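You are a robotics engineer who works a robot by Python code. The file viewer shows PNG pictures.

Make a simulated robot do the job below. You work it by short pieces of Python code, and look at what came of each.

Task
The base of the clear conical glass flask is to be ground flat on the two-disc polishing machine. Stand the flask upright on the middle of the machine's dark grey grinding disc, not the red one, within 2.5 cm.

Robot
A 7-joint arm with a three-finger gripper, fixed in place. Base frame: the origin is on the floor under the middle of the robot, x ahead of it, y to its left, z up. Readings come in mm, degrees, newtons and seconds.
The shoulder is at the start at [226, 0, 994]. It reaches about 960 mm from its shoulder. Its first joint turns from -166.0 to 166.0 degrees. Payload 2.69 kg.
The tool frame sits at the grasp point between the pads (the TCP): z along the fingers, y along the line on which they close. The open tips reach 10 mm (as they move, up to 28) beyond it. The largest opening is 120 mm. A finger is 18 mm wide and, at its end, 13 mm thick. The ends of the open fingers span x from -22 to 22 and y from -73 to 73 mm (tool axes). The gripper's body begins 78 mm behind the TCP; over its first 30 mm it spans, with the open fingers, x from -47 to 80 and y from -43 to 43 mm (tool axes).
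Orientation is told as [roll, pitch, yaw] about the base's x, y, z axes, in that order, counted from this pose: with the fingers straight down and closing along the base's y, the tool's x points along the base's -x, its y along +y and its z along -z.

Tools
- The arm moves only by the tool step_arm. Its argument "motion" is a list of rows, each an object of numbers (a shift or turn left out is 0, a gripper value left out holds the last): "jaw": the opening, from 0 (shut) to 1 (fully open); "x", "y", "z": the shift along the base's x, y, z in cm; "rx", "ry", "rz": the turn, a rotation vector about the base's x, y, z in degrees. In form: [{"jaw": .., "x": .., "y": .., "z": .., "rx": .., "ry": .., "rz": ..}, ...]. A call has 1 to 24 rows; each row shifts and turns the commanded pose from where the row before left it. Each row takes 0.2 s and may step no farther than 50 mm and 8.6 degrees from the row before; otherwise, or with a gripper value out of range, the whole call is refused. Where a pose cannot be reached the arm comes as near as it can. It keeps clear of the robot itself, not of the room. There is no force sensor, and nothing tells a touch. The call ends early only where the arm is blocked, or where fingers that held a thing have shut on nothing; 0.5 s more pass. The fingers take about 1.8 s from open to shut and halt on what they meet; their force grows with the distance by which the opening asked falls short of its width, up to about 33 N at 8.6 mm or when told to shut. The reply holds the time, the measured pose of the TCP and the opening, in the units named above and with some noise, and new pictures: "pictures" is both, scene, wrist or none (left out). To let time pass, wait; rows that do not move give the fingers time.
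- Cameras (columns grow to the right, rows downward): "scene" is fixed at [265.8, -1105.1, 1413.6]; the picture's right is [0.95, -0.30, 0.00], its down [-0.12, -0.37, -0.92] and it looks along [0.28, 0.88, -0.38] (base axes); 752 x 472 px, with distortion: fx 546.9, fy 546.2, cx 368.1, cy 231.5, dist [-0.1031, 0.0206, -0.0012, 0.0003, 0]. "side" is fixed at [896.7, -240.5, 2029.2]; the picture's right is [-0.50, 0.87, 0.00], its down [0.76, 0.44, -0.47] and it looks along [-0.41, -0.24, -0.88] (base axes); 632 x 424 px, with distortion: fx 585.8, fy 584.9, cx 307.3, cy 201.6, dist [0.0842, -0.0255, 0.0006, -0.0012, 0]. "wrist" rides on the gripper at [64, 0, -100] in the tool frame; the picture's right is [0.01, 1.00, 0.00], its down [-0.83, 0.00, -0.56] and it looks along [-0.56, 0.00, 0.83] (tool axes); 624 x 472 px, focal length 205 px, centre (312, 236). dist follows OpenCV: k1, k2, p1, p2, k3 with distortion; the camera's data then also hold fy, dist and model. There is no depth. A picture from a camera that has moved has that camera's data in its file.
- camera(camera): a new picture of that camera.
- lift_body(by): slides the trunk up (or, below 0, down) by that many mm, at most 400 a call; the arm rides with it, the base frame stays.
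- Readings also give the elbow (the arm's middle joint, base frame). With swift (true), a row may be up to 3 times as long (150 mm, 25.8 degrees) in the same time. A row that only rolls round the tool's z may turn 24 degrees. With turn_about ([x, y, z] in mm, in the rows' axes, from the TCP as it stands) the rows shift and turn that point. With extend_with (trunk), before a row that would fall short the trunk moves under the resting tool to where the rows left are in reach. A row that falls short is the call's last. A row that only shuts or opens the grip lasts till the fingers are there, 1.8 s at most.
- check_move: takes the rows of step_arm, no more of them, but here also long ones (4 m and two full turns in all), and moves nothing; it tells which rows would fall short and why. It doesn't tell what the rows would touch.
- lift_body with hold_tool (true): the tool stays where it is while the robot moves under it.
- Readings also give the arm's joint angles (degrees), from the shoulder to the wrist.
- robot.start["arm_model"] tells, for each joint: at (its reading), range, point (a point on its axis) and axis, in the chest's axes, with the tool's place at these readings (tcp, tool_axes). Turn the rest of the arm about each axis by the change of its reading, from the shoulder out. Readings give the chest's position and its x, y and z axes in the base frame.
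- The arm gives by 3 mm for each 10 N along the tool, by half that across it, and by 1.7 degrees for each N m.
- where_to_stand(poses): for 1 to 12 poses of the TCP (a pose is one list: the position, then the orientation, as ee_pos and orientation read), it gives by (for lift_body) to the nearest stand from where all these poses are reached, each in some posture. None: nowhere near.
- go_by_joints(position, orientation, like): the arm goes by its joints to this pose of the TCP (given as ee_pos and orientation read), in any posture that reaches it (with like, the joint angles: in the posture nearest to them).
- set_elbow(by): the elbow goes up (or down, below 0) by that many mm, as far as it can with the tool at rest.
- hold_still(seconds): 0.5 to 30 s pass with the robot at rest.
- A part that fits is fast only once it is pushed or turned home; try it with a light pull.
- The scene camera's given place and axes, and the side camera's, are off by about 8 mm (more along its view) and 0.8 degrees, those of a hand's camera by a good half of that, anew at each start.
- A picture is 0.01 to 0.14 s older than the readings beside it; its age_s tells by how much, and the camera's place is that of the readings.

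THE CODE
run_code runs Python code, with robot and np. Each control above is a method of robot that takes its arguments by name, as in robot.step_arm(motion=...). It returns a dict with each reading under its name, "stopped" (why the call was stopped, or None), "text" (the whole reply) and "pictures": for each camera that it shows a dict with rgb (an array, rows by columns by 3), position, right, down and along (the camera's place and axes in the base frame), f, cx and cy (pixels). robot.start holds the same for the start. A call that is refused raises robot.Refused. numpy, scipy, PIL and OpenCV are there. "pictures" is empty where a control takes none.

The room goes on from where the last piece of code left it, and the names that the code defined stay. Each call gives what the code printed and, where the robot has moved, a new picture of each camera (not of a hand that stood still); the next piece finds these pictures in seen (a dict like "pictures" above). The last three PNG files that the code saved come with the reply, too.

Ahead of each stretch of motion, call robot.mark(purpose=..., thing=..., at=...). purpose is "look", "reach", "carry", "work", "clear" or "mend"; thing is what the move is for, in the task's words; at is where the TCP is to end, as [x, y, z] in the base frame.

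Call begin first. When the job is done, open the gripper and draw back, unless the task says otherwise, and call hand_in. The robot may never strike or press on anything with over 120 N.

Request:
begin()

```text
The code runs in /workdir/runs/start0.
time_s: 0.0
ee_pos: [739.2, 112.7, 958.7]
orientation: [-0.1, 0.0, 0.1]
grip_width: 120.0
joint angles: [35.1, 110.1, -80.3, 89.0, -69.8, 99.4, -122.8]
elbow: [520.3, -165.3, 1119.9]
trunk travel left (down, up): [-571.0, 42.0]
chest position: [126.6, 0.4, 993.8]
chest axes: [[1.0, 0.0, 0.0], [0.0, 1.0, 0.0], [0.0, 0.0, 1.0]]
at 0 s; pictures: scene, wrist, side
```

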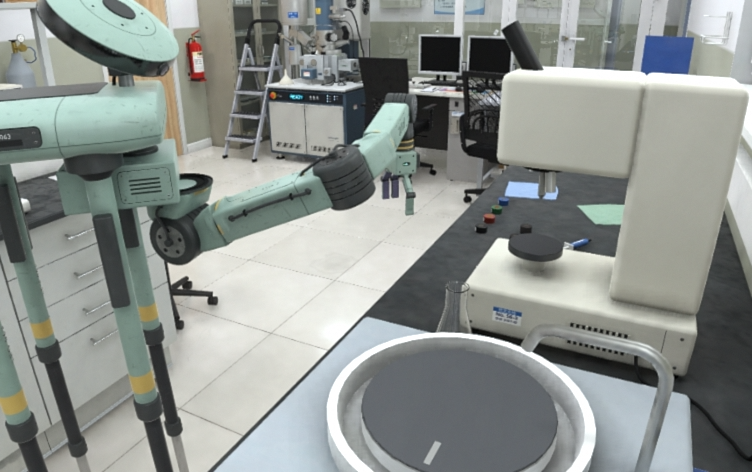

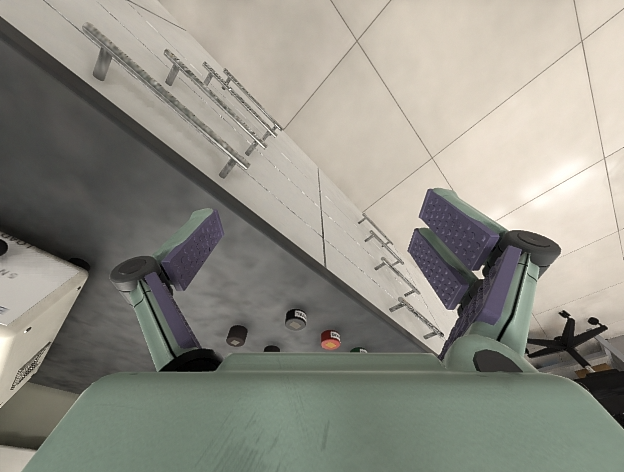

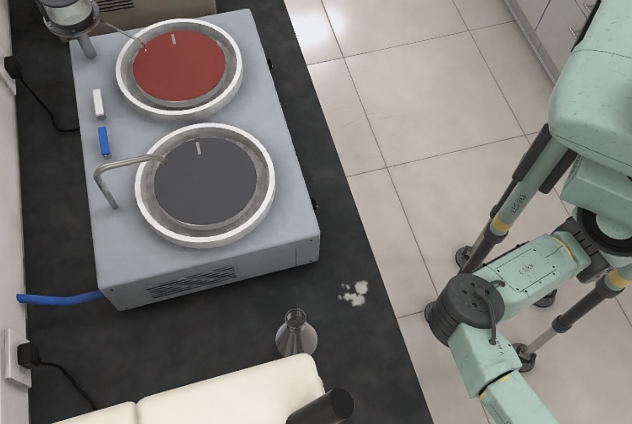

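```python
from PIL import Image
import cv2, json
S=robot.start
print(S.keys())
for k,v in S.items():
    if k not in('pictures',): print(k,v)
for k,p in S['pictures'].items():
    print(k,{a:b for a,b in p.items() if a!='rgb'})
def crop(p,box,s,name):
    im=Image.fromarray(p['rgb'] if isinstance(p,dict) else p).crop(box); im=im.resize((im.width*s,im.height*s),Image.BICUBIC); im.save(name)
crop(S['pictures']['scene'],(400,260,520,360),8,'a.png')
crop(S['pictures']['side'],(250,285,350,375),10,'b.png')
crop(S['pictures']['side'],(80,100,330,320),4,'c.png')
```

```text
dict_keys(['stopped', 'text', 'time_s', 'ee_pos', 'orientation', 'grip_width', 'joint angles', 'elbow', 'trunk travel left (down, up)', 'chest position', 'chest axes', 'pictures', 'arm_model'])
stopped None
text time_s: 0.0
ee_pos: [739.2, 112.7, 958.7]
orientation: [-0.1, 0.0, 0.1]
grip_width: 120.0
joint angles: [35.1, 110.1, -80.3, 89.0, -69.8, 99.4, -122.8]
elbow: [520.3, -165.3, 1119.9]
trunk travel left (down, up): [-571.0, 42.0]
chest position: [126.6, 0.4, 993.8]
chest axes: [[1.0, 0.0, 0.0], [0.0, 1.0, 0.0], [0.0, 0.0, 1.0]]
time_s 0.0
ee_pos [739.2, 112.7, 958.7]
orientation [-0.1, 0.0, 0.1]
grip_width 120.0
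joint angles [35.1, 110.1, -80.3, 89.0, -69.8, 99.4, -122.8]
elbow [520.3, -165.3, 1119.9]
trunk travel left (down, up) [-571.0, 42.0]
chest position [126.6, 0.4, 993.8]
chest axes [[1.0, 0.0, 0.0], [0.0, 1.0, 0.0], [0.0, 0.0, 1.0]]
arm_model {'at': [35.15, 110.12, -80.3, 88.99, -69.76, 99.43, -122.76], 'range': [[-164.0, 164.0], [-66.0, 124.0], [-147.0, 147.0], [2.0, 147.0], [-164.0, 164.0], [-115.0, 115.0], [-172.0, 172.0]], 'point': [[100.0, 0.0, 100.0], [100.0, 0.0, 0.0], [182.9, -58.4, 37.1], [394.8, -165.0, 129.4], [483.0, -89.0, 160.3], [613.6, 114.1, 200.5], [613.6, 114.1, 130.5]], 'axis': [[0.0, 0.0, -1.0], [-0.5756, -0.8177, 0.0], [0.7678, -0.5405, 0.344], [-0.3742, 0.0575, 0.9256], [0.5335, 0.8297, 0.1642], [-0.8411, 0.5408, 0.0002], [0.0, 0.0003, -1.0]], 'slides': [False, False, False, False, False, False, False], 'tcp': [613.6, 114.2, -34.9], 'tool_axes': [[-1.0, -0.0004, 0.0], [-0.0004, 1.0, 0.0003], [0.0, 0.0003, -1.0]]}
scene {'position': array([  265.8, -1105.1,  1413.6]), 'right': array([ 0.9535, -0.3013,  0.    ]), 'down': array([-0.1155, -0.3654, -0.9237]), 'along': array([ 0.2783,  0.8807, -0.3832]), 'f': 546.9, 'cx': 368.1, 'cy': 231.5, 'fy': 546.2, 'dist': array([-0.1031,  0.0206, -0.0012,  0.0003,  0.    ]), 'model': 'radial', 'age_s': 0.02}
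wrist {'position': array([ 676. ,  113.2, 1056.6]), 'right': array([-0.0052,  1.    , -0.001 ]), 'down': array([0.831 , 0.0049, 0.5562]), 'along': array([ 0.5562,  0.002 , -0.831 ]), 'f': 204.9, 'cx': 312.0, 'cy': 236.0, 'age_s': 0.032}
side {'position': array([ 896.7, -240.5, 2029.2]), 'right': array([-0.4966,  0.868 ,  0.    ]), 'down': array([ 0.7643,  0.4373, -0.474 ]), 'along': array([-0.4114, -0.2354, -0.8805]), 'f': 585.8, 'cx': 307.3, 'cy': 201.6, 'fy': 584.9, 'dist': array([ 0.0842, -0.0255,  0.0006, -0.0012,  0.    ]), 'model': 'radial', 'age_s': 0.018}
at 0 s; pictures: a.png, b.png, c.png
```

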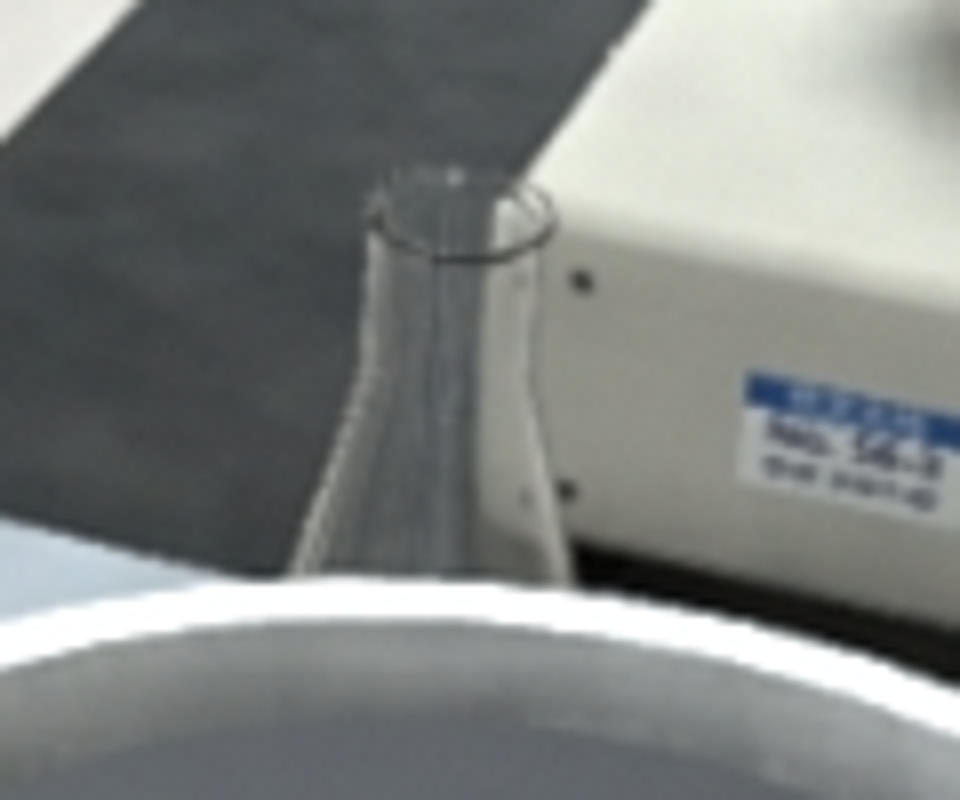

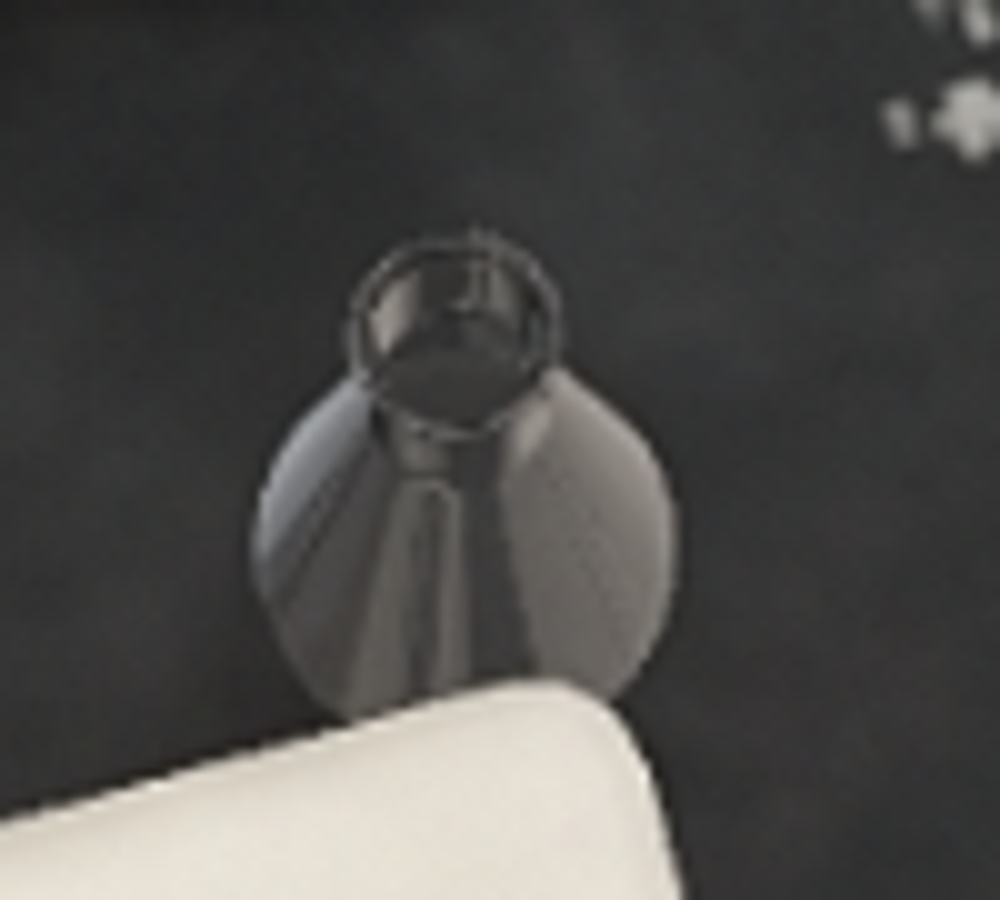

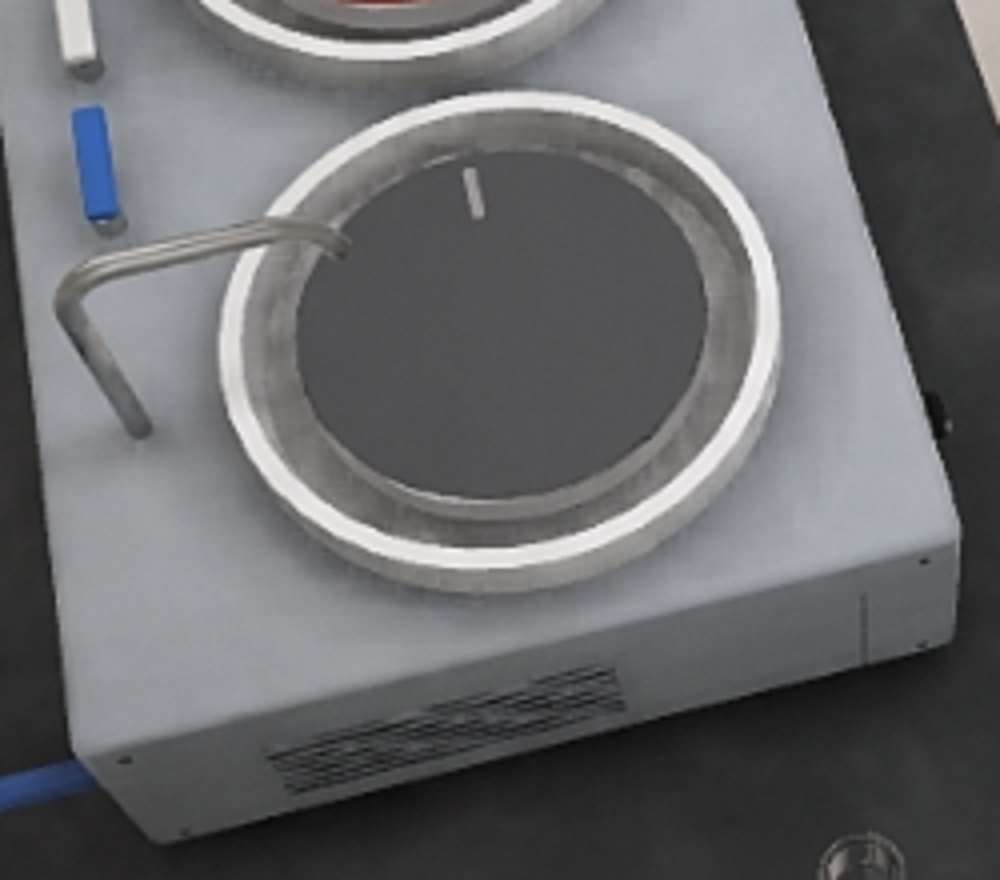

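```python
P=S['pictures']
def ray(p,u,v):
    K=np.array([[p['f'],0,p['cx']],[0,p.get('fy',p['f']),p['cy']],[0,0,1.]])
    d=p.get('dist',np.zeros(5))
    x,y=cv2.undistortPointsIter(np.array([[[u,v]]],float),K,np.array(d,float),None,None,(3,100,1e-9))[0,0]
    r=x*p['right']+y*p['down']+p['along']; return np.array(p['position'],float),r/np.linalg.norm(r)
def proj(p,X):
    X=np.atleast_2d(np.array(X,float))-p['position']
    c=np.stack([X@p['right'],X@p['down'],X@p['along']],1)
    K=np.array([[p['f'],0,p['cx']],[0,p.get('fy',p['f']),p['cy']],[0,0,1.]])
    return cv2.projectPoints(c,np.zeros(3),np.zeros(3),K,np.array(p.get('dist',np.zeros(5)),float))[0][:,0]
def tri(*obs):
    A=np.zeros((3,3));b=np.zeros(3);R=[]
    for p,u,v in obs:
        o,d=ray(p,u,v);M=np.eye(3)-np.outer(d,d);A+=M;b+=M@o;R.append((o,M))
    X=np.linalg.solve(A,b);return X.round(1),[round(float(np.linalg.norm(M@(X-o))),1) for o,M in R]
def onz(p,u,v,z):
    o,d=ray(p,u,v);return (o+d*(z-o[2])/d[2]).round(1)
sc,sd,wr=P['scene'],P['side'],P['wrist']
print('mouth',tri((sc,400+461/8-.5,260+215/8-.5),(sd,250+45.6-.5,285+33.6-.5)))
crop(sc,(300,300,752,472),3,'a.png')
crop(sc,(440,0,752,400),3,'b.png')
crop(sd,(0,280,450,424),3,'c.png')
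```

```text
mouth (array([ 632.8, -416.1, 1000.2]), [0.6, 0.6])
at 0 s; pictures: a.png, b.png, c.png
```

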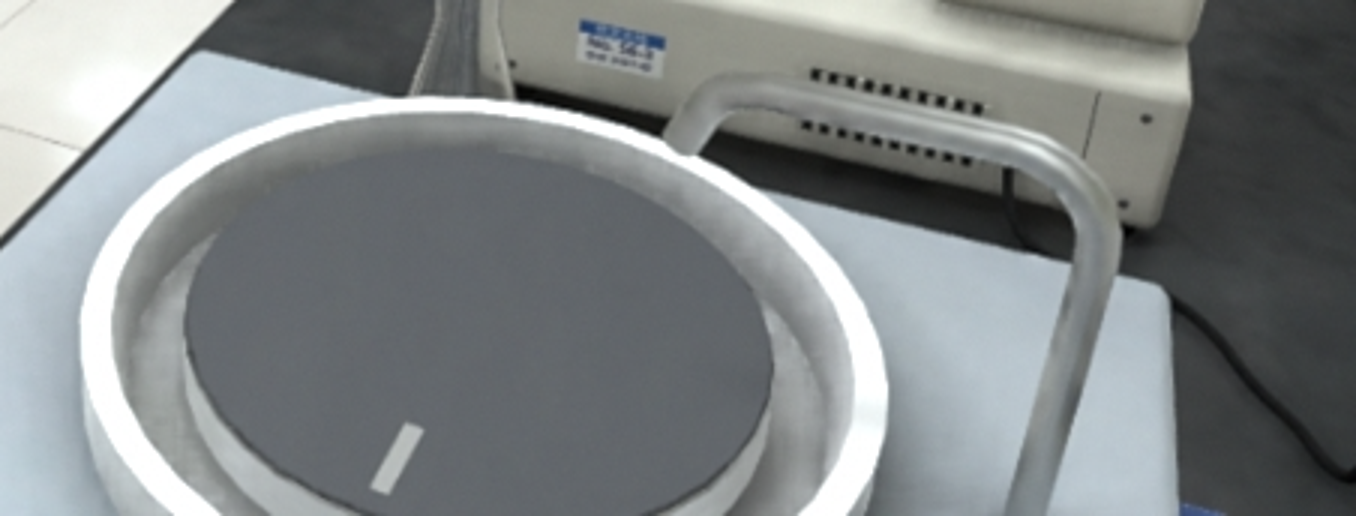

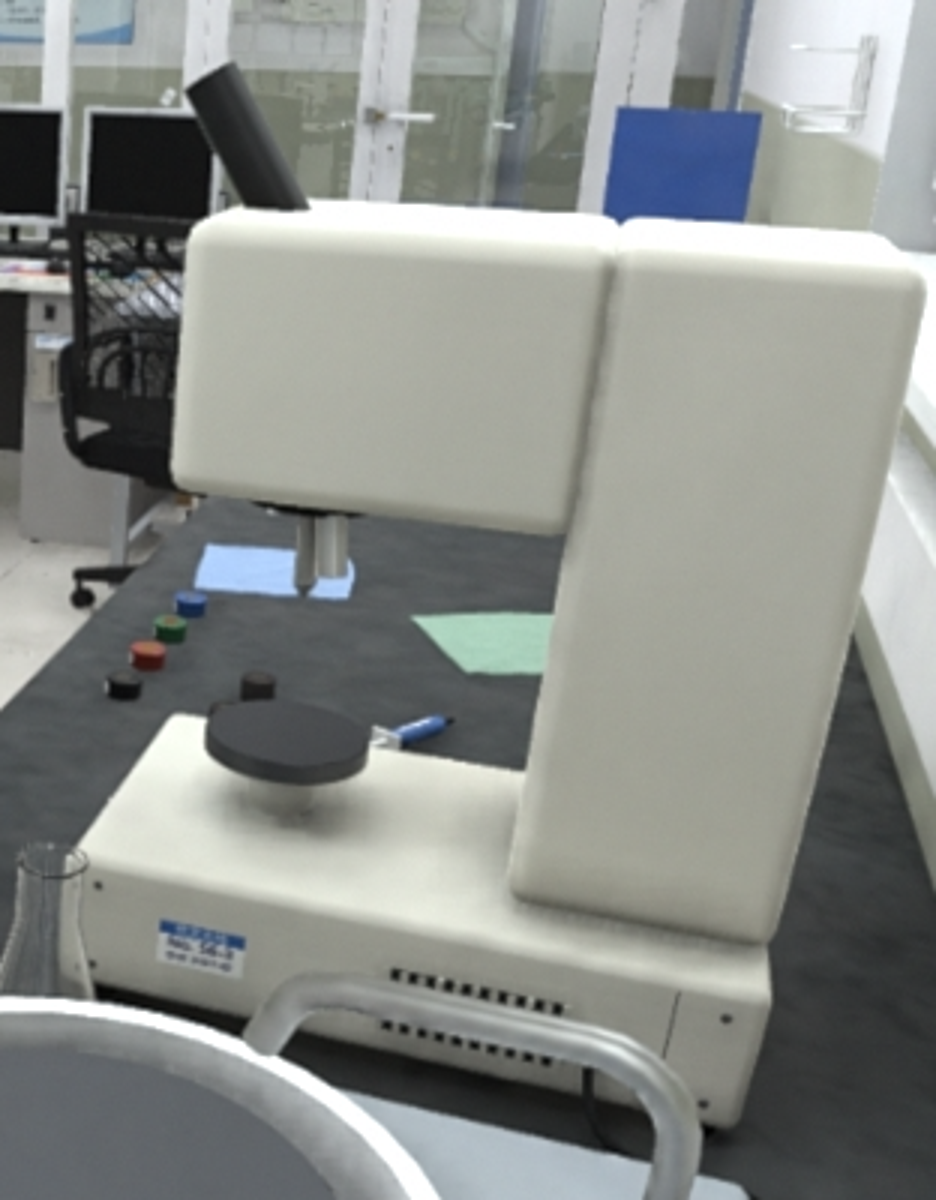

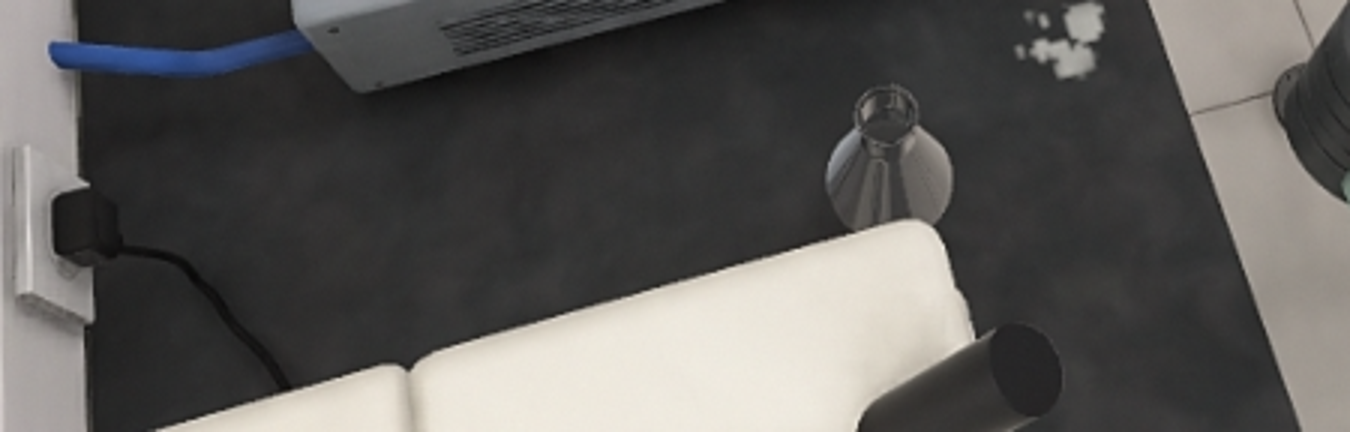

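```python
from scipy.optimize import least_squares
A=lambda x,y:(300+x/3-.5,300+y/3-.5)   # scene a
B=lambda x,y:(440+x/3-.5,y/3-.5)   # scene b
C=lambda x,y:(x/3-.5,280+y/3-.5)   # side c
D=lambda x,y:(80+x/4-.5,100+y/4-.5)   # side first c
print('mark inner',tri((sc,*A(414,426)),(sd,*D(478,217))))
print('mark outer',tri((sc,*A(380,491)),(sd,*D(469,169))))
print('tap tip',tri((sc,*A(680,146)),(sd,*D(343,250))))
print('tap bend1',tri((sc,*A(735,90)),(sd,*D(290,228))))
print('tap bend2',tri((sc,*A(1075,180)),(sd,*D(72,285))))
print('corner front',tri((sc,*A(200,50)),(sd,*D(958,525))))
print('corner back',tri((sc,*A(1166,287)),(sd,*D(78,755))))
print('head corner',tri((sc,*B(195,228)),(sd,*C(925,225))))
print('head joint',tri((sc,*B(615,250)),(sd,*C(408,370))))
print('eyepiece',tri((sc,*B(210,77)),(sd,*C(1027,370))))
def fitc(obs,x0):
    def f(x):
        r=[]
        for p,pts in obs:
            for u,v in pts:
                o,d=ray(p,u,v);X=o+d*(x[2]-o[2])/d[2]
                r.append(np.hypot(X[0]-x[0],X[1]-x[1])-x[3])
        return r
    s=least_squares(f,x0);return s.x.round(1),np.round(s.fun,1)
print('disc',fitc([(sc,[A(185,320),A(460,146),A(774,360),A(220,232),A(300,175),A(620,180),A(720,255),A(230,425),A(330,495),A(700,490),A(755,430)]),
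 (sd,[D(296,335),D(708,305),D(520,151),D(480,499),D(350,222),D(640,190),D(650,437),D(350,452)])],[500,-700,1050,100]))
print('rim',fitc([(sc,[A(80,320),A(450,96),A(886,400),A(200,155),A(760,192),A(660,137)]),
 (sd,[D(220,345),D(779,310),D(525,91),D(475,568),D(268,218),D(700,482)])],[500,-700,1050,130]))
for z in (840,860,880,900): print(z,onz(sd,250+46.4-.5,285+54.5-.5,z), np.linalg.norm(onz(sd,250+25.1-.5,285+54.5-.5,z)-onz(sd,250+67.8-.5,285+54.5-.5,z)))
print('mouth dia',np.linalg.norm(onz(sd,250+34.8-.5,285+33.5-.5,1000)-onz(sd,250+56.4-.5,285+33.5-.5,1000)))
print('red puck',tri((sc,*B(148,650)),(wr,331,343)),'black',tri((sc,*B(124,681)),(wr,295,323)),tri((sc,*B(258,679)),(wr,235,340)))
```

```text
mark inner (array([ 446.1, -749.7, 1035.2]), [0.8, 0.8])
mark outer (array([ 424.9, -770.7, 1034.8]), [1.5, 1.5])
tap tip (array([ 530.9, -748. , 1122.1]), [1.3, 1.3])
tap bend1 (array([ 541.6, -759.8, 1147.1]), [0.8, 0.8])
tap bend2 (array([ 611. , -826. , 1142.7]), [0.5, 0.5])
corner front (array([ 464. , -463.5, 1004.8]), [1.6, 1.6])
corner back (array([ 762.7, -753.8, 1007.4]), [1.3, 1.3])
head corner (array([ 742.4, -325.3, 1313.9]), [2.6, 2.6])
head joint (array([ 889.2, -470.1, 1318.7]), [1.2, 1.2])
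eyepiece (array([ 783.6, -261. , 1388.8]), [2.7, 2.7])
disc (array([ 488.9, -705.6, 1034.4,   99.7]), array([-0. ,  0.6,  1.4, -1.5, -1.5,  2.5, -0.6,  0.6, -0.1,  1.4,  0.8,
       -0.8,  1.7,  0.5, -1.7, -1.7, -0. ,  0.5, -1.8]))
rim (array([ 489.3, -705.8, 1035.9,  135.2]), array([ 0.7, -0.7,  1.1, -2.8,  1.1,  1.6, -0.9,  1.3,  1.6, -1.2, -1.9,
        0.3]))
840 [ 629.  -420.4  840. ] 87.02281310093352
860 [ 633.5 -417.3  860. ] 85.54677083326986
880 [ 638.  -414.3  880. ] 84.10808522371678
900 [ 642.5 -411.3  900. ] 82.68155779858046
mouth dia 38.78569323861572
red puck (array([1014.7,  146.5,  871.3]), [0.2, 0.2]) black (array([958.9,  88.5, 870.2]), [1.2, 1.2]) (array([1019.7,  -12.6,  885.2]), [18.3, 18.3])
at 0 s; pictures: none, as the robot has not moved
```

```python
from scipy.spatial.transform import Rotation as Rot, Slerp
R0=np.diag([-1.,1,-1])
def ori2R(o): return Rot.from_euler('xyz',o,degrees=True).as_matrix()@R0
def R2ori(R): return Rot.from_matrix(R@R0.T).as_euler('xyz',degrees=True)
def toolR(az,tilt,up=True):
    a,t=np.radians([az,tilt]);z=np.array([np.cos(a)*np.cos(t),np.sin(a)*np.cos(t),-np.sin(t)])
    x=np.array([np.cos(a)*np.sin(t),np.sin(a)*np.sin(t),np.cos(t)])*(1 if up else -1)
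    return np.stack([x,np.cross(z,x),z],1)
M=S['arm_model']
def fk(q,chest=S['chest position']):
    R=np.eye(3);t=np.zeros(3);pts=[]
    for i in range(7):
        p=np.array(M['point'][i]);a=np.array(M['axis'][i]);pts.append(R@p+t+chest)
        Ri=Rot.from_rotvec(a/np.linalg.norm(a)*np.radians(q[i]-M['at'][i])).as_matrix()
        t=R@(p-Ri@p)+t;R=R@Ri
    return R@np.array(M['tcp'])+t+chest,R@np.array(M['tool_axes']).T,np.array(pts)
uv=lambda X:(round(X[0]*.697+X[1]*.717),round(X[0]*.717-X[1]*.697),round(X[2]))
print('edge',uv(onz(sd,345,175,853)),uv(onz(sd,432,423,853)),uv(onz(sc,400,260+150/8,853)),uv(onz(sc,*B(0,710),853)))
print('flask',uv([633,-416,1000]),'disc',uv([489,-706,1034]),'head',uv([742,-325,1314]))
for z in (930,945,960): print('tester base corner',uv(onz(sc,*B(78,850),z)),uv(onz(sc,*B(172,715),z)),uv(onz(sc,*B(770,995),z)))
for up in (True,False):
  for tilt in (0,15,25,35):
    Rg=toolR(-44,tilt,up);Rp=toolR(-62,tilt,up)
    g=np.array([633,-416,978.]);pl=np.array([489,-706,1158.])
    poses=[list(g-Rg[:,2]*110)+list(R2ori(Rg)),list(g)+list(R2ori(Rg)),list(g+[0,0,220])+list(R2ori(Rg)),list(pl)+list(R2ori(Rp))]
    print(up,tilt,R2ori(Rg).round(1),robot.where_to_stand(poses=[[float(x) for x in p] for p in poses])['text'])
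    rv=Rot.from_matrix(Rg@ori2R(S['orientation']).T).as_rotvec(degrees=True);d=(g-Rg[:,2]*110-S['ee_pos'])/10
    d2=Rg[:,2]*11
    rows=[dict(x=d[0],y=d[1],z=d[2],rx=rv[0],ry=rv[1],rz=rv[2]),dict(x=d2[0],y=d2[1],z=d2[2]),dict(z=22),dict(x=-14.4,y=-29,rz=-18),dict(z=-4)]
    print('  ',rv.round(),robot.check_move(motion=[{k:float(v) for k,v in r.items()} for r in rows])['text'])
```

```text
edge (-200, 531, 853) (361, 541, 853) (388, 541, 853) (656, 537, 853)
flask (143, 744, 1000) disc (-165, 843, 1034) head (284, 759, 1314)
tester base corner (291, 716, 930) (531, 714, 930) (292, 1114, 930)
tester base corner (263, 724, 945) (496, 722, 945) (265, 1109, 945)
tester base corner (235, 731, 960) (461, 730, 960) (237, 1104, 960)
solution.py:74: UserWarning: Gimbal lock detected. Setting third angle to zero since it is not possible to uniquely determine all angles.
True 0 [-136.   90.    0.] by: -200.0
   [-101.   41.  101.] would fall short: row 1, 2, 3, 4, 5 (row 1: joint 2, 6 at its end (1 is at the shoulder); short by 288.0 mm and 88.0 degrees; another posture of the arm reaches the last pose; with extend_with the robot looks for a place from which the rows are in reach)
True 15 [  0.  75. 136.] by: -100.0
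   [-86.  35. 112.] would fall short: row 1, 2, 3, 4, 5 (row 1: joint 6, 7 at its end (1 is at the shoulder); short by 291.0 mm and 86.0 degrees; another posture of the arm reaches the last pose; with extend_with the robot looks for a place from which the rows are in reach)
True 25 [ -0.  65. 136.] by: 0.0
   [-75.  30. 118.] would fall short: row 1, 2, 3, 4, 5 (row 1: joint 6, 7 at its end (1 is at the shoulder); short by 307.0 mm and 88.0 degrees; another posture of the arm reaches the last pose; with extend_with the robot looks for a place from which the rows are in reach)
True 35 [ -0.  55. 136.] by: 0.0
   [-64.  26. 123.] would fall short: row 1, 2, 3, 4, 5 (row 1: joint 6, 7 at its end (1 is at the shoulder); short by 322.0 mm and 90.0 degrees; another posture of the arm reaches the last pose; with extend_with the robot looks for a place from which the rows are in reach)
False 0 [-44. -90.   0.] by: -200.0
   [-34. -85. -34.] would fall short: row 1, 2, 3 (row 1: joint 4 at its end (1 is at the shoulder); short by 200.0 mm and 40.0 degrees; another posture of the arm reaches the last pose; with extend_with the robot looks for a place from which the rows are in reach)
False 15 [ -0. -75. -44.] by: -100.0
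   [-29. -71. -37.] would fall short: row 1 (row 1: joint 4 at its end (1 is at the shoulder); short by 111.0 mm and 19.0 degrees; another posture of the arm reaches the last pose; with extend_with the robot looks for a place from which the rows are in reach)
False 25 [  0. -65. -44.] by: 0.0
   [-25. -62. -39.] every row is in reach
False 35 [  0. -55. -44.] by: 0.0
   [-21. -52. -41.] every row is in reach
at 0 s; pictures: scene, wrist, side
```

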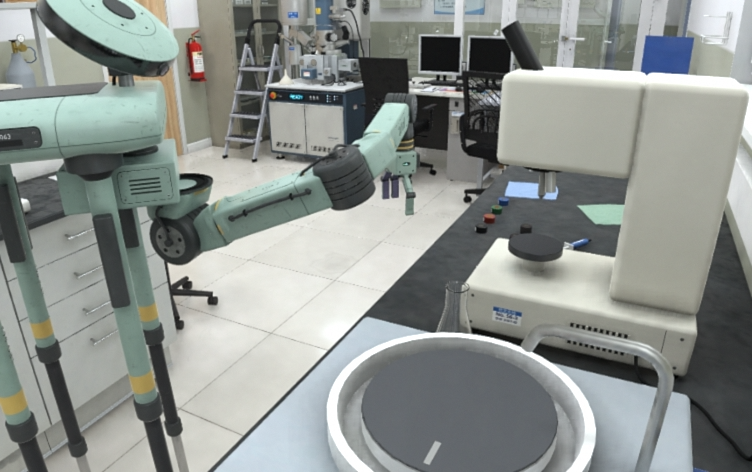

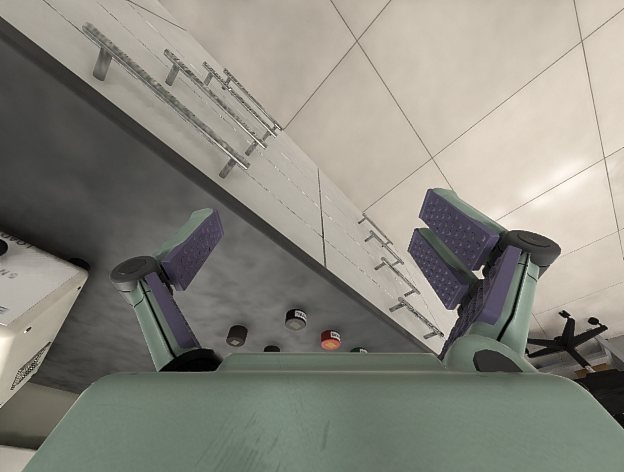

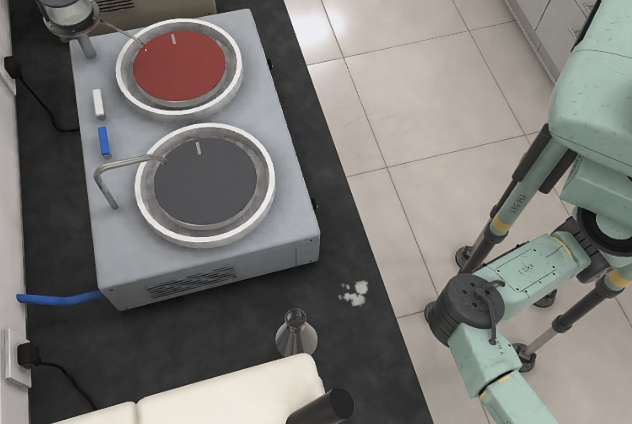

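```python
U=np.array([.697,.717,0]);V=np.array([.717,-.697,0]);Z=np.array([0,0,1.])
xyz=lambda u,v,z:U*u+V*v+Z*z
def bez(Ps,s):
    Ps=[np.array(p,float) for p in Ps]
    while len(Ps)>1: Ps=[(1-s)*a+s*b for a,b in zip(Ps,Ps[1:])]
    return Ps[0]
def mkrows(poses,jaws=None):
    rows=[]
    for i,((p0,Ra),(p1,Rb)) in enumerate(zip(poses,poses[1:])):
        d=(p1-p0)/10;rv=Rot.from_matrix(Rb@Ra.T).as_rotvec(degrees=True)
        r=dict(x=d[0],y=d[1],z=d[2],rx=rv[0],ry=rv[1],rz=rv[2])
        if jaws is not None and jaws[i] is not None: r['jaw']=jaws[i]
        rows.append({k:round(float(v),4) for k,v in r.items()})
    return rows
def path(Ps,Ra,Rb,n,rs=lambda s:s):
    ss=np.linspace(0,1,400);pp=np.array([bez(Ps,s) for s in ss]);L=np.r_[0,np.cumsum(np.linalg.norm(np.diff(pp,axis=0),axis=1))]
    t=np.linspace(0,1,n+1);e=.15*t+.85*(3*t**2-2*t**3)
    sl=Slerp([0,1],Rot.from_matrix([Ra,Rb]))
    return [(bez(Ps,np.interp(x*L[-1],L,ss)),sl(float(np.clip(rs(x),0,1))).as_matrix()) for x in e]
def lim(rows): return max(np.linalg.norm([r['x'],r['y'],r['z']]) for r in rows),max(np.linalg.norm([r['rx'],r['ry'],r['rz']]) for r in rows)
Rg=toolR(-44.2,30,False)
p0=np.array(S['ee_pos']);Rs=ori2R(S['orientation'])
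w1=xyz(165,615,1050)
ps=path([p0,xyz(430,490,1030),xyz(220,550,1070),w1],Rs,Rg,17)
rows=mkrows(ps);print(lim(rows),w1)
for p,R in ps[::2]: print(uv(p),uv(p-R[:,2]*235))
print(robot.check_move(motion=rows)['text'])
```

```text
(np.float64(4.012046911490443), np.float64(6.138232362822379)) [ 555.96 -310.35 1050.  ]
(596, 451, 959) (596, 451, 1194)
(574, 457, 968) (570, 444, 1202)
(529, 468, 985) (517, 431, 1217)
(466, 484, 1006) (446, 414, 1229)
(394, 505, 1026) (370, 397, 1233)
(320, 530, 1042) (298, 387, 1227)
(253, 557, 1052) (236, 386, 1212)
(200, 586, 1055) (192, 395, 1192)
(170, 609, 1052) (169, 408, 1173)
every row is in reach
at 0 s; pictures: scene, wrist, side
```

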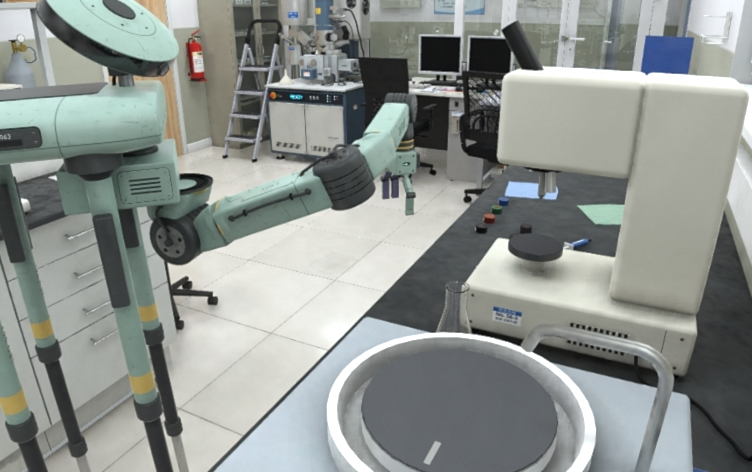

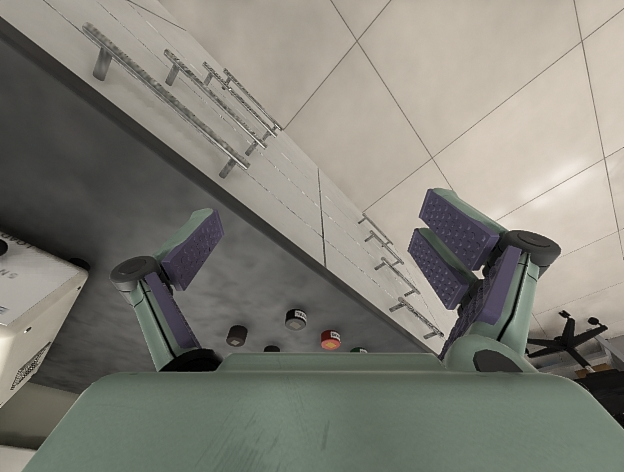

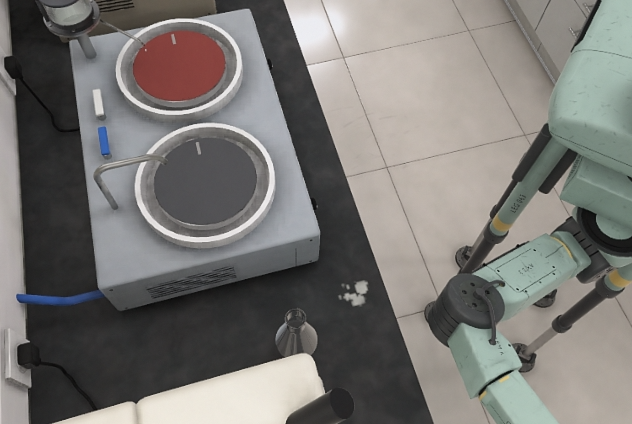

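```python
w1=xyz(155,635,1035)
ps=path([p0,xyz(430,490,1030),xyz(200,550,1070),w1],Rs,Rg,17)
rows=mkrows(ps);print(lim(rows))
ck=robot.check_move(motion=rows)['text'];print(ck)
if 'every row' in ck:
    robot.mark(purpose='reach',thing='clear conical glass flask',at=[633,-416,980])
    r1=robot.step_arm(motion=rows,pictures='both');print(r1['text']);cmd=(w1,Rg)
    Image.fromarray(r1['pictures']['wrist']['rgb']).resize((1248,944),Image.BICUBIC).save('a.png')
```

```text
(np.float64(4.1851322607535355), np.float64(6.138232362822379))
every row is in reach
time_s: 3.8
ee_pos: [564.7, -329.7, 1030.0]
orientation: [0.3, -59.9, -44.5]
grip_width: 120.0
joint angles: [112.6, 91.8, -58.7, 140.3, -121.1, 87.7, -112.1]
elbow: [115.2, -343.5, 1021.7]
joints allow a turn about the tool's z of: [300.0, -60.0]
trunk travel left (down, up): [-571.0, 42.0]
chest position: [126.1, -0.3, 994.1]
chest axes: [[1.0, 0.0, 0.0], [0.0, 1.0, 0.0], [0.0, 0.0, 1.0]]
at 4 s; pictures: scene, wrist, side, a.png
```

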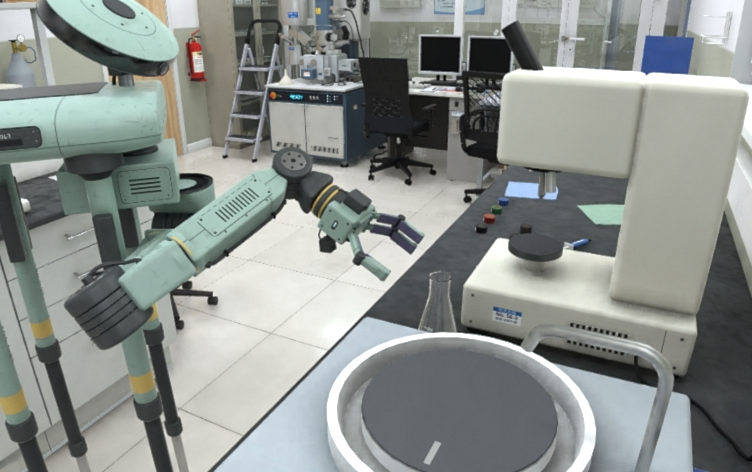

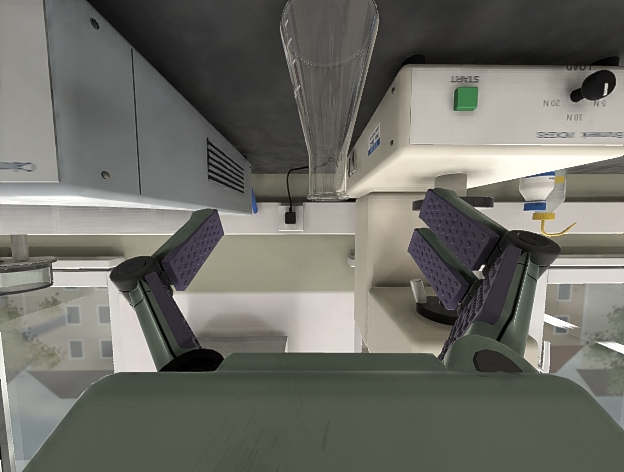

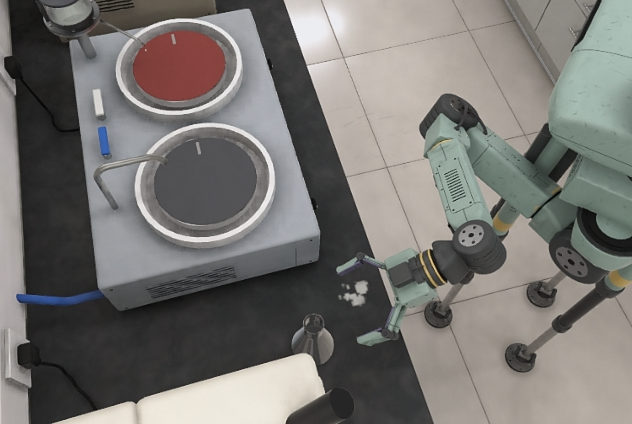

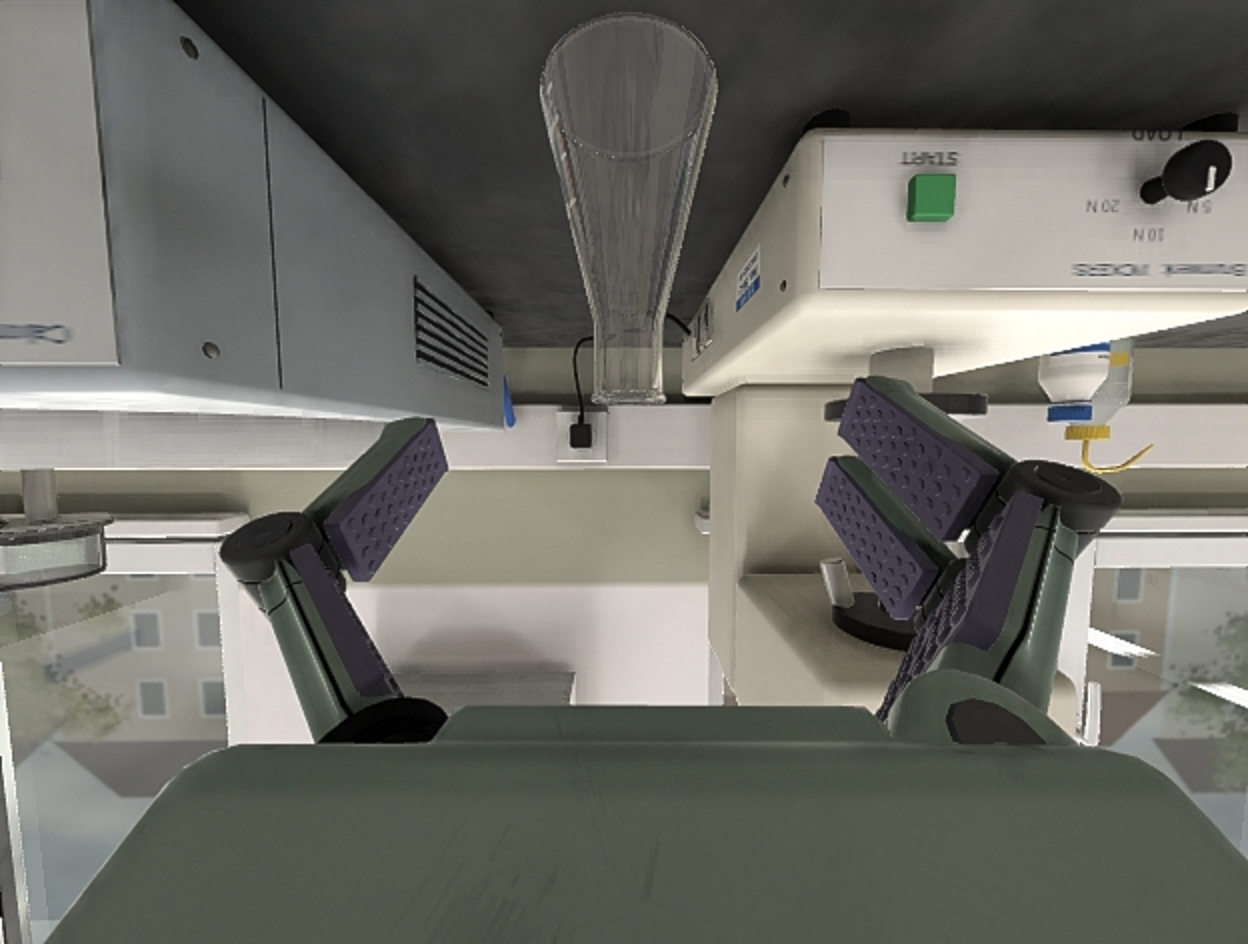

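```python
s1=dict(seen)
n={}
for c in ('scene','side','wrist'):
    r=robot.camera(camera=c);n[c]=r['pictures'][c]
print(r['text'])
print({a:b for a,b in n['wrist'].items() if a!='rgb'})
def pair(ps,box,s,name):
    ims=[Image.fromarray(p['rgb']).crop(box) for p in ps];ims=[np.array(i.resize((i.width*s,i.height*s),Image.BICUBIC)) for i in ims]
    Image.fromarray(np.hstack(ims)).save(name)
pair([s1['scene'],n['scene']],(400,255,480,345),8,'a.png')
pair([s1['side'],n['side']],(280,300,350,375),10,'b.png')
pair([r1['pictures']['wrist'],s1['wrist'],n['wrist']],(265,0,390,220),4,'c.png')
```

```text
taken
{'position': array([ 480.2, -248.9, 1025.3]), 'right': array([ 0.6941,  0.7198, -0.0011]), 'down': array([-0.0449,  0.0448,  0.998 ]), 'along': array([ 0.7185, -0.6928,  0.0634]), 'f': 204.9, 'cx': 312.0, 'cy': 236.0, 'age_s': 0.03}
at 4 s; pictures: a.png, b.png, c.png
```

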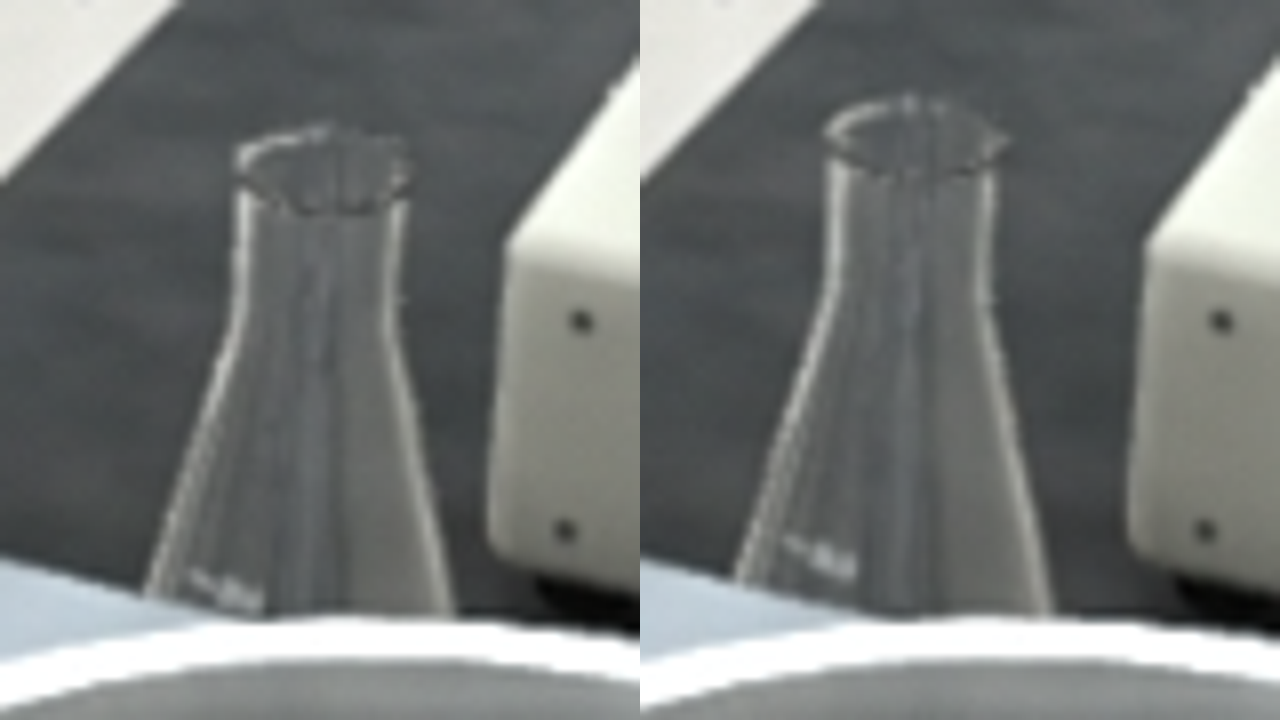

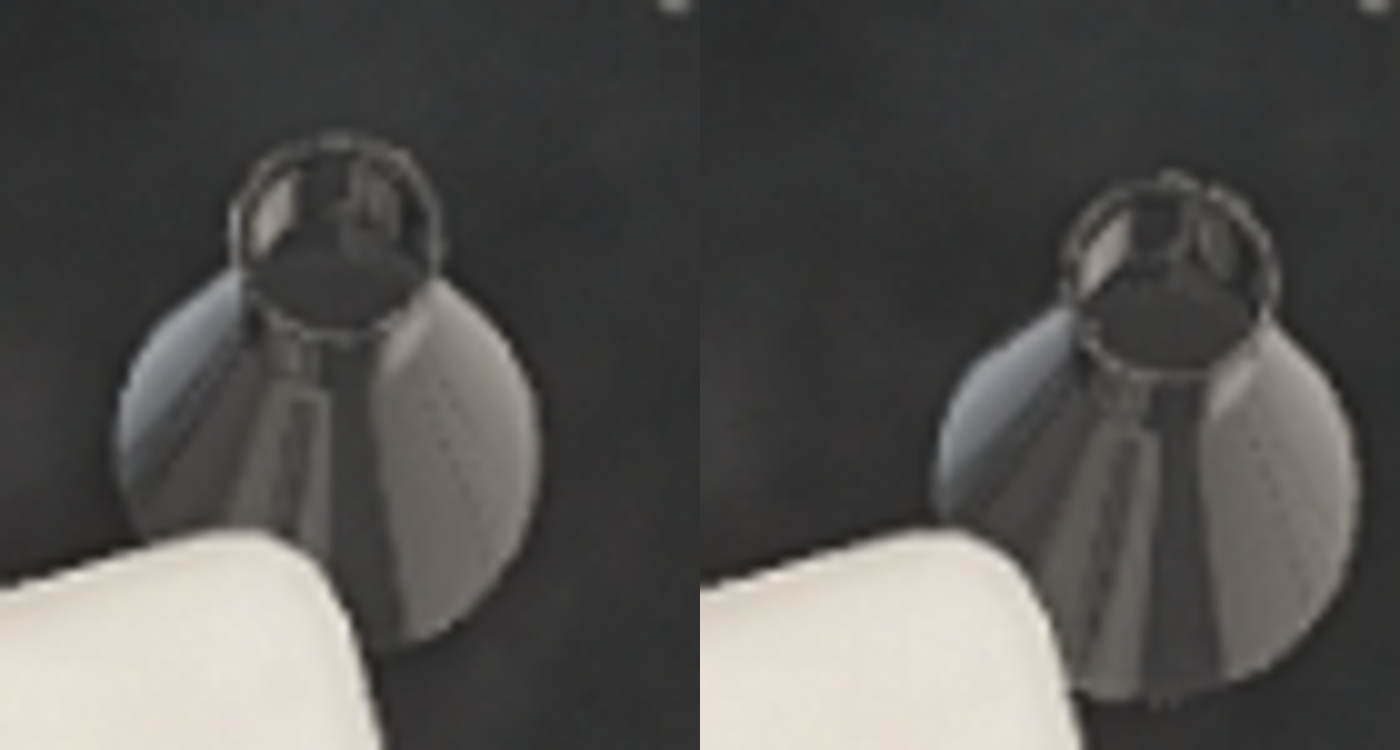

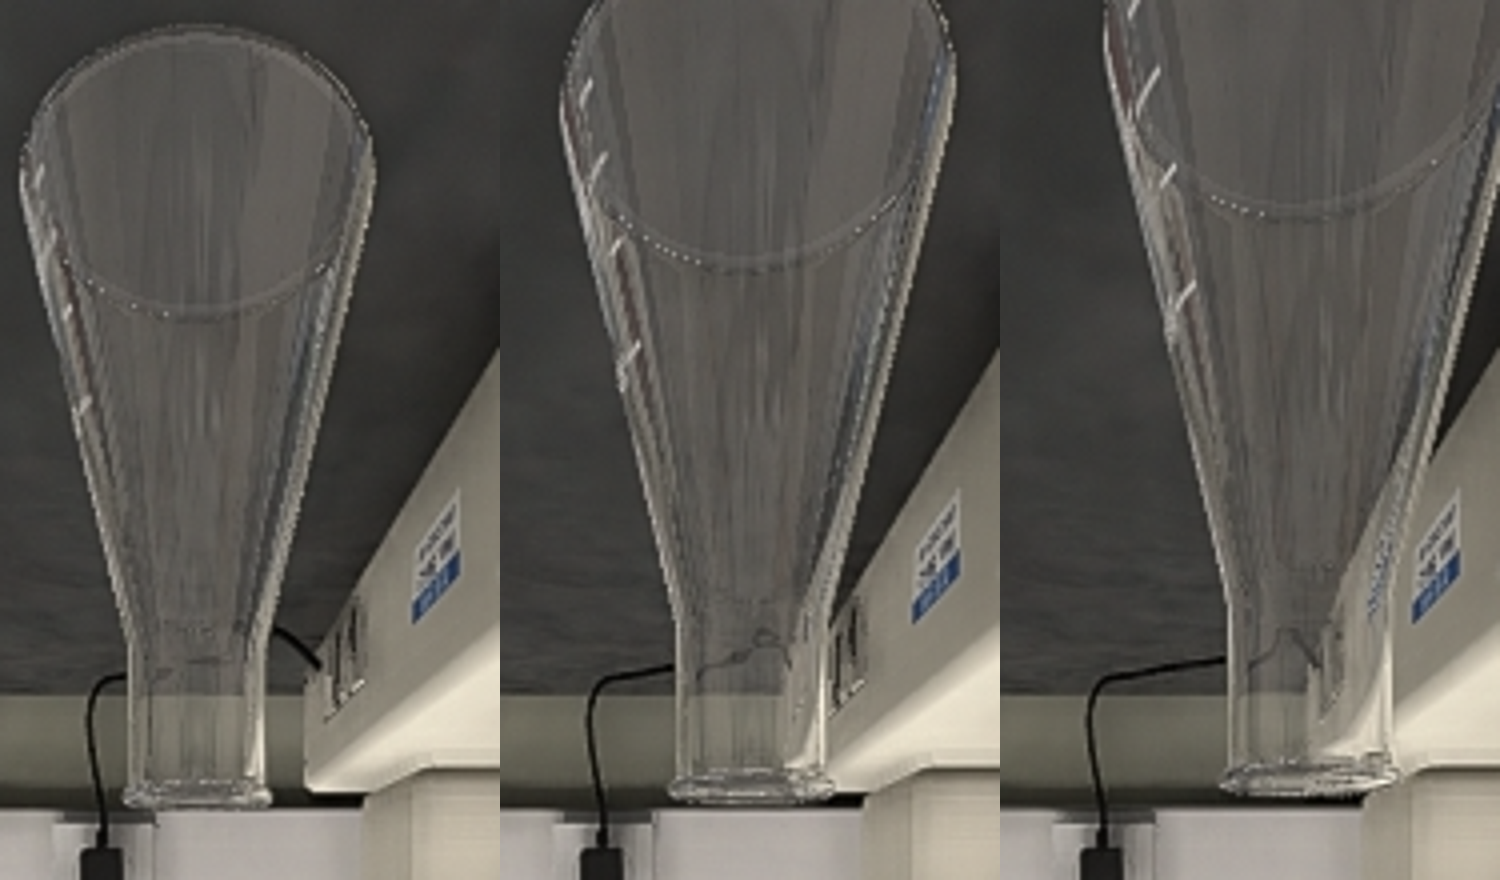

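```python
import time
n1=n;time.sleep(1.0)
n={}
for c in ('scene','side','wrist'):
    r=robot.camera(camera=c);n[c]=r['pictures'][c]
print({k:v for k,v in r.items() if k!='pictures'})
print({a:b for a,b in n['wrist'].items() if a!='rgb'})
pair([n1['scene'],n['scene']],(400,255,480,345),8,'a.png')
pair([n1['side'],n['side']],(290,300,360,375),10,'b.png')
pair([n1['wrist'],n['wrist']],(280,0,420,220),5,'c.png')
```

```text
{'stopped': None, 'text': 'taken', 'taken': ''}
{'position': array([ 480.2, -248.9, 1025.3]), 'right': array([ 0.6941,  0.7198, -0.0011]), 'down': array([-0.0449,  0.0448,  0.998 ]), 'along': array([ 0.7185, -0.6928,  0.0634]), 'f': 204.9, 'cx': 312.0, 'cy': 236.0, 'age_s': 0.03}
at 4 s; pictures: a.png, b.png, c.png
```

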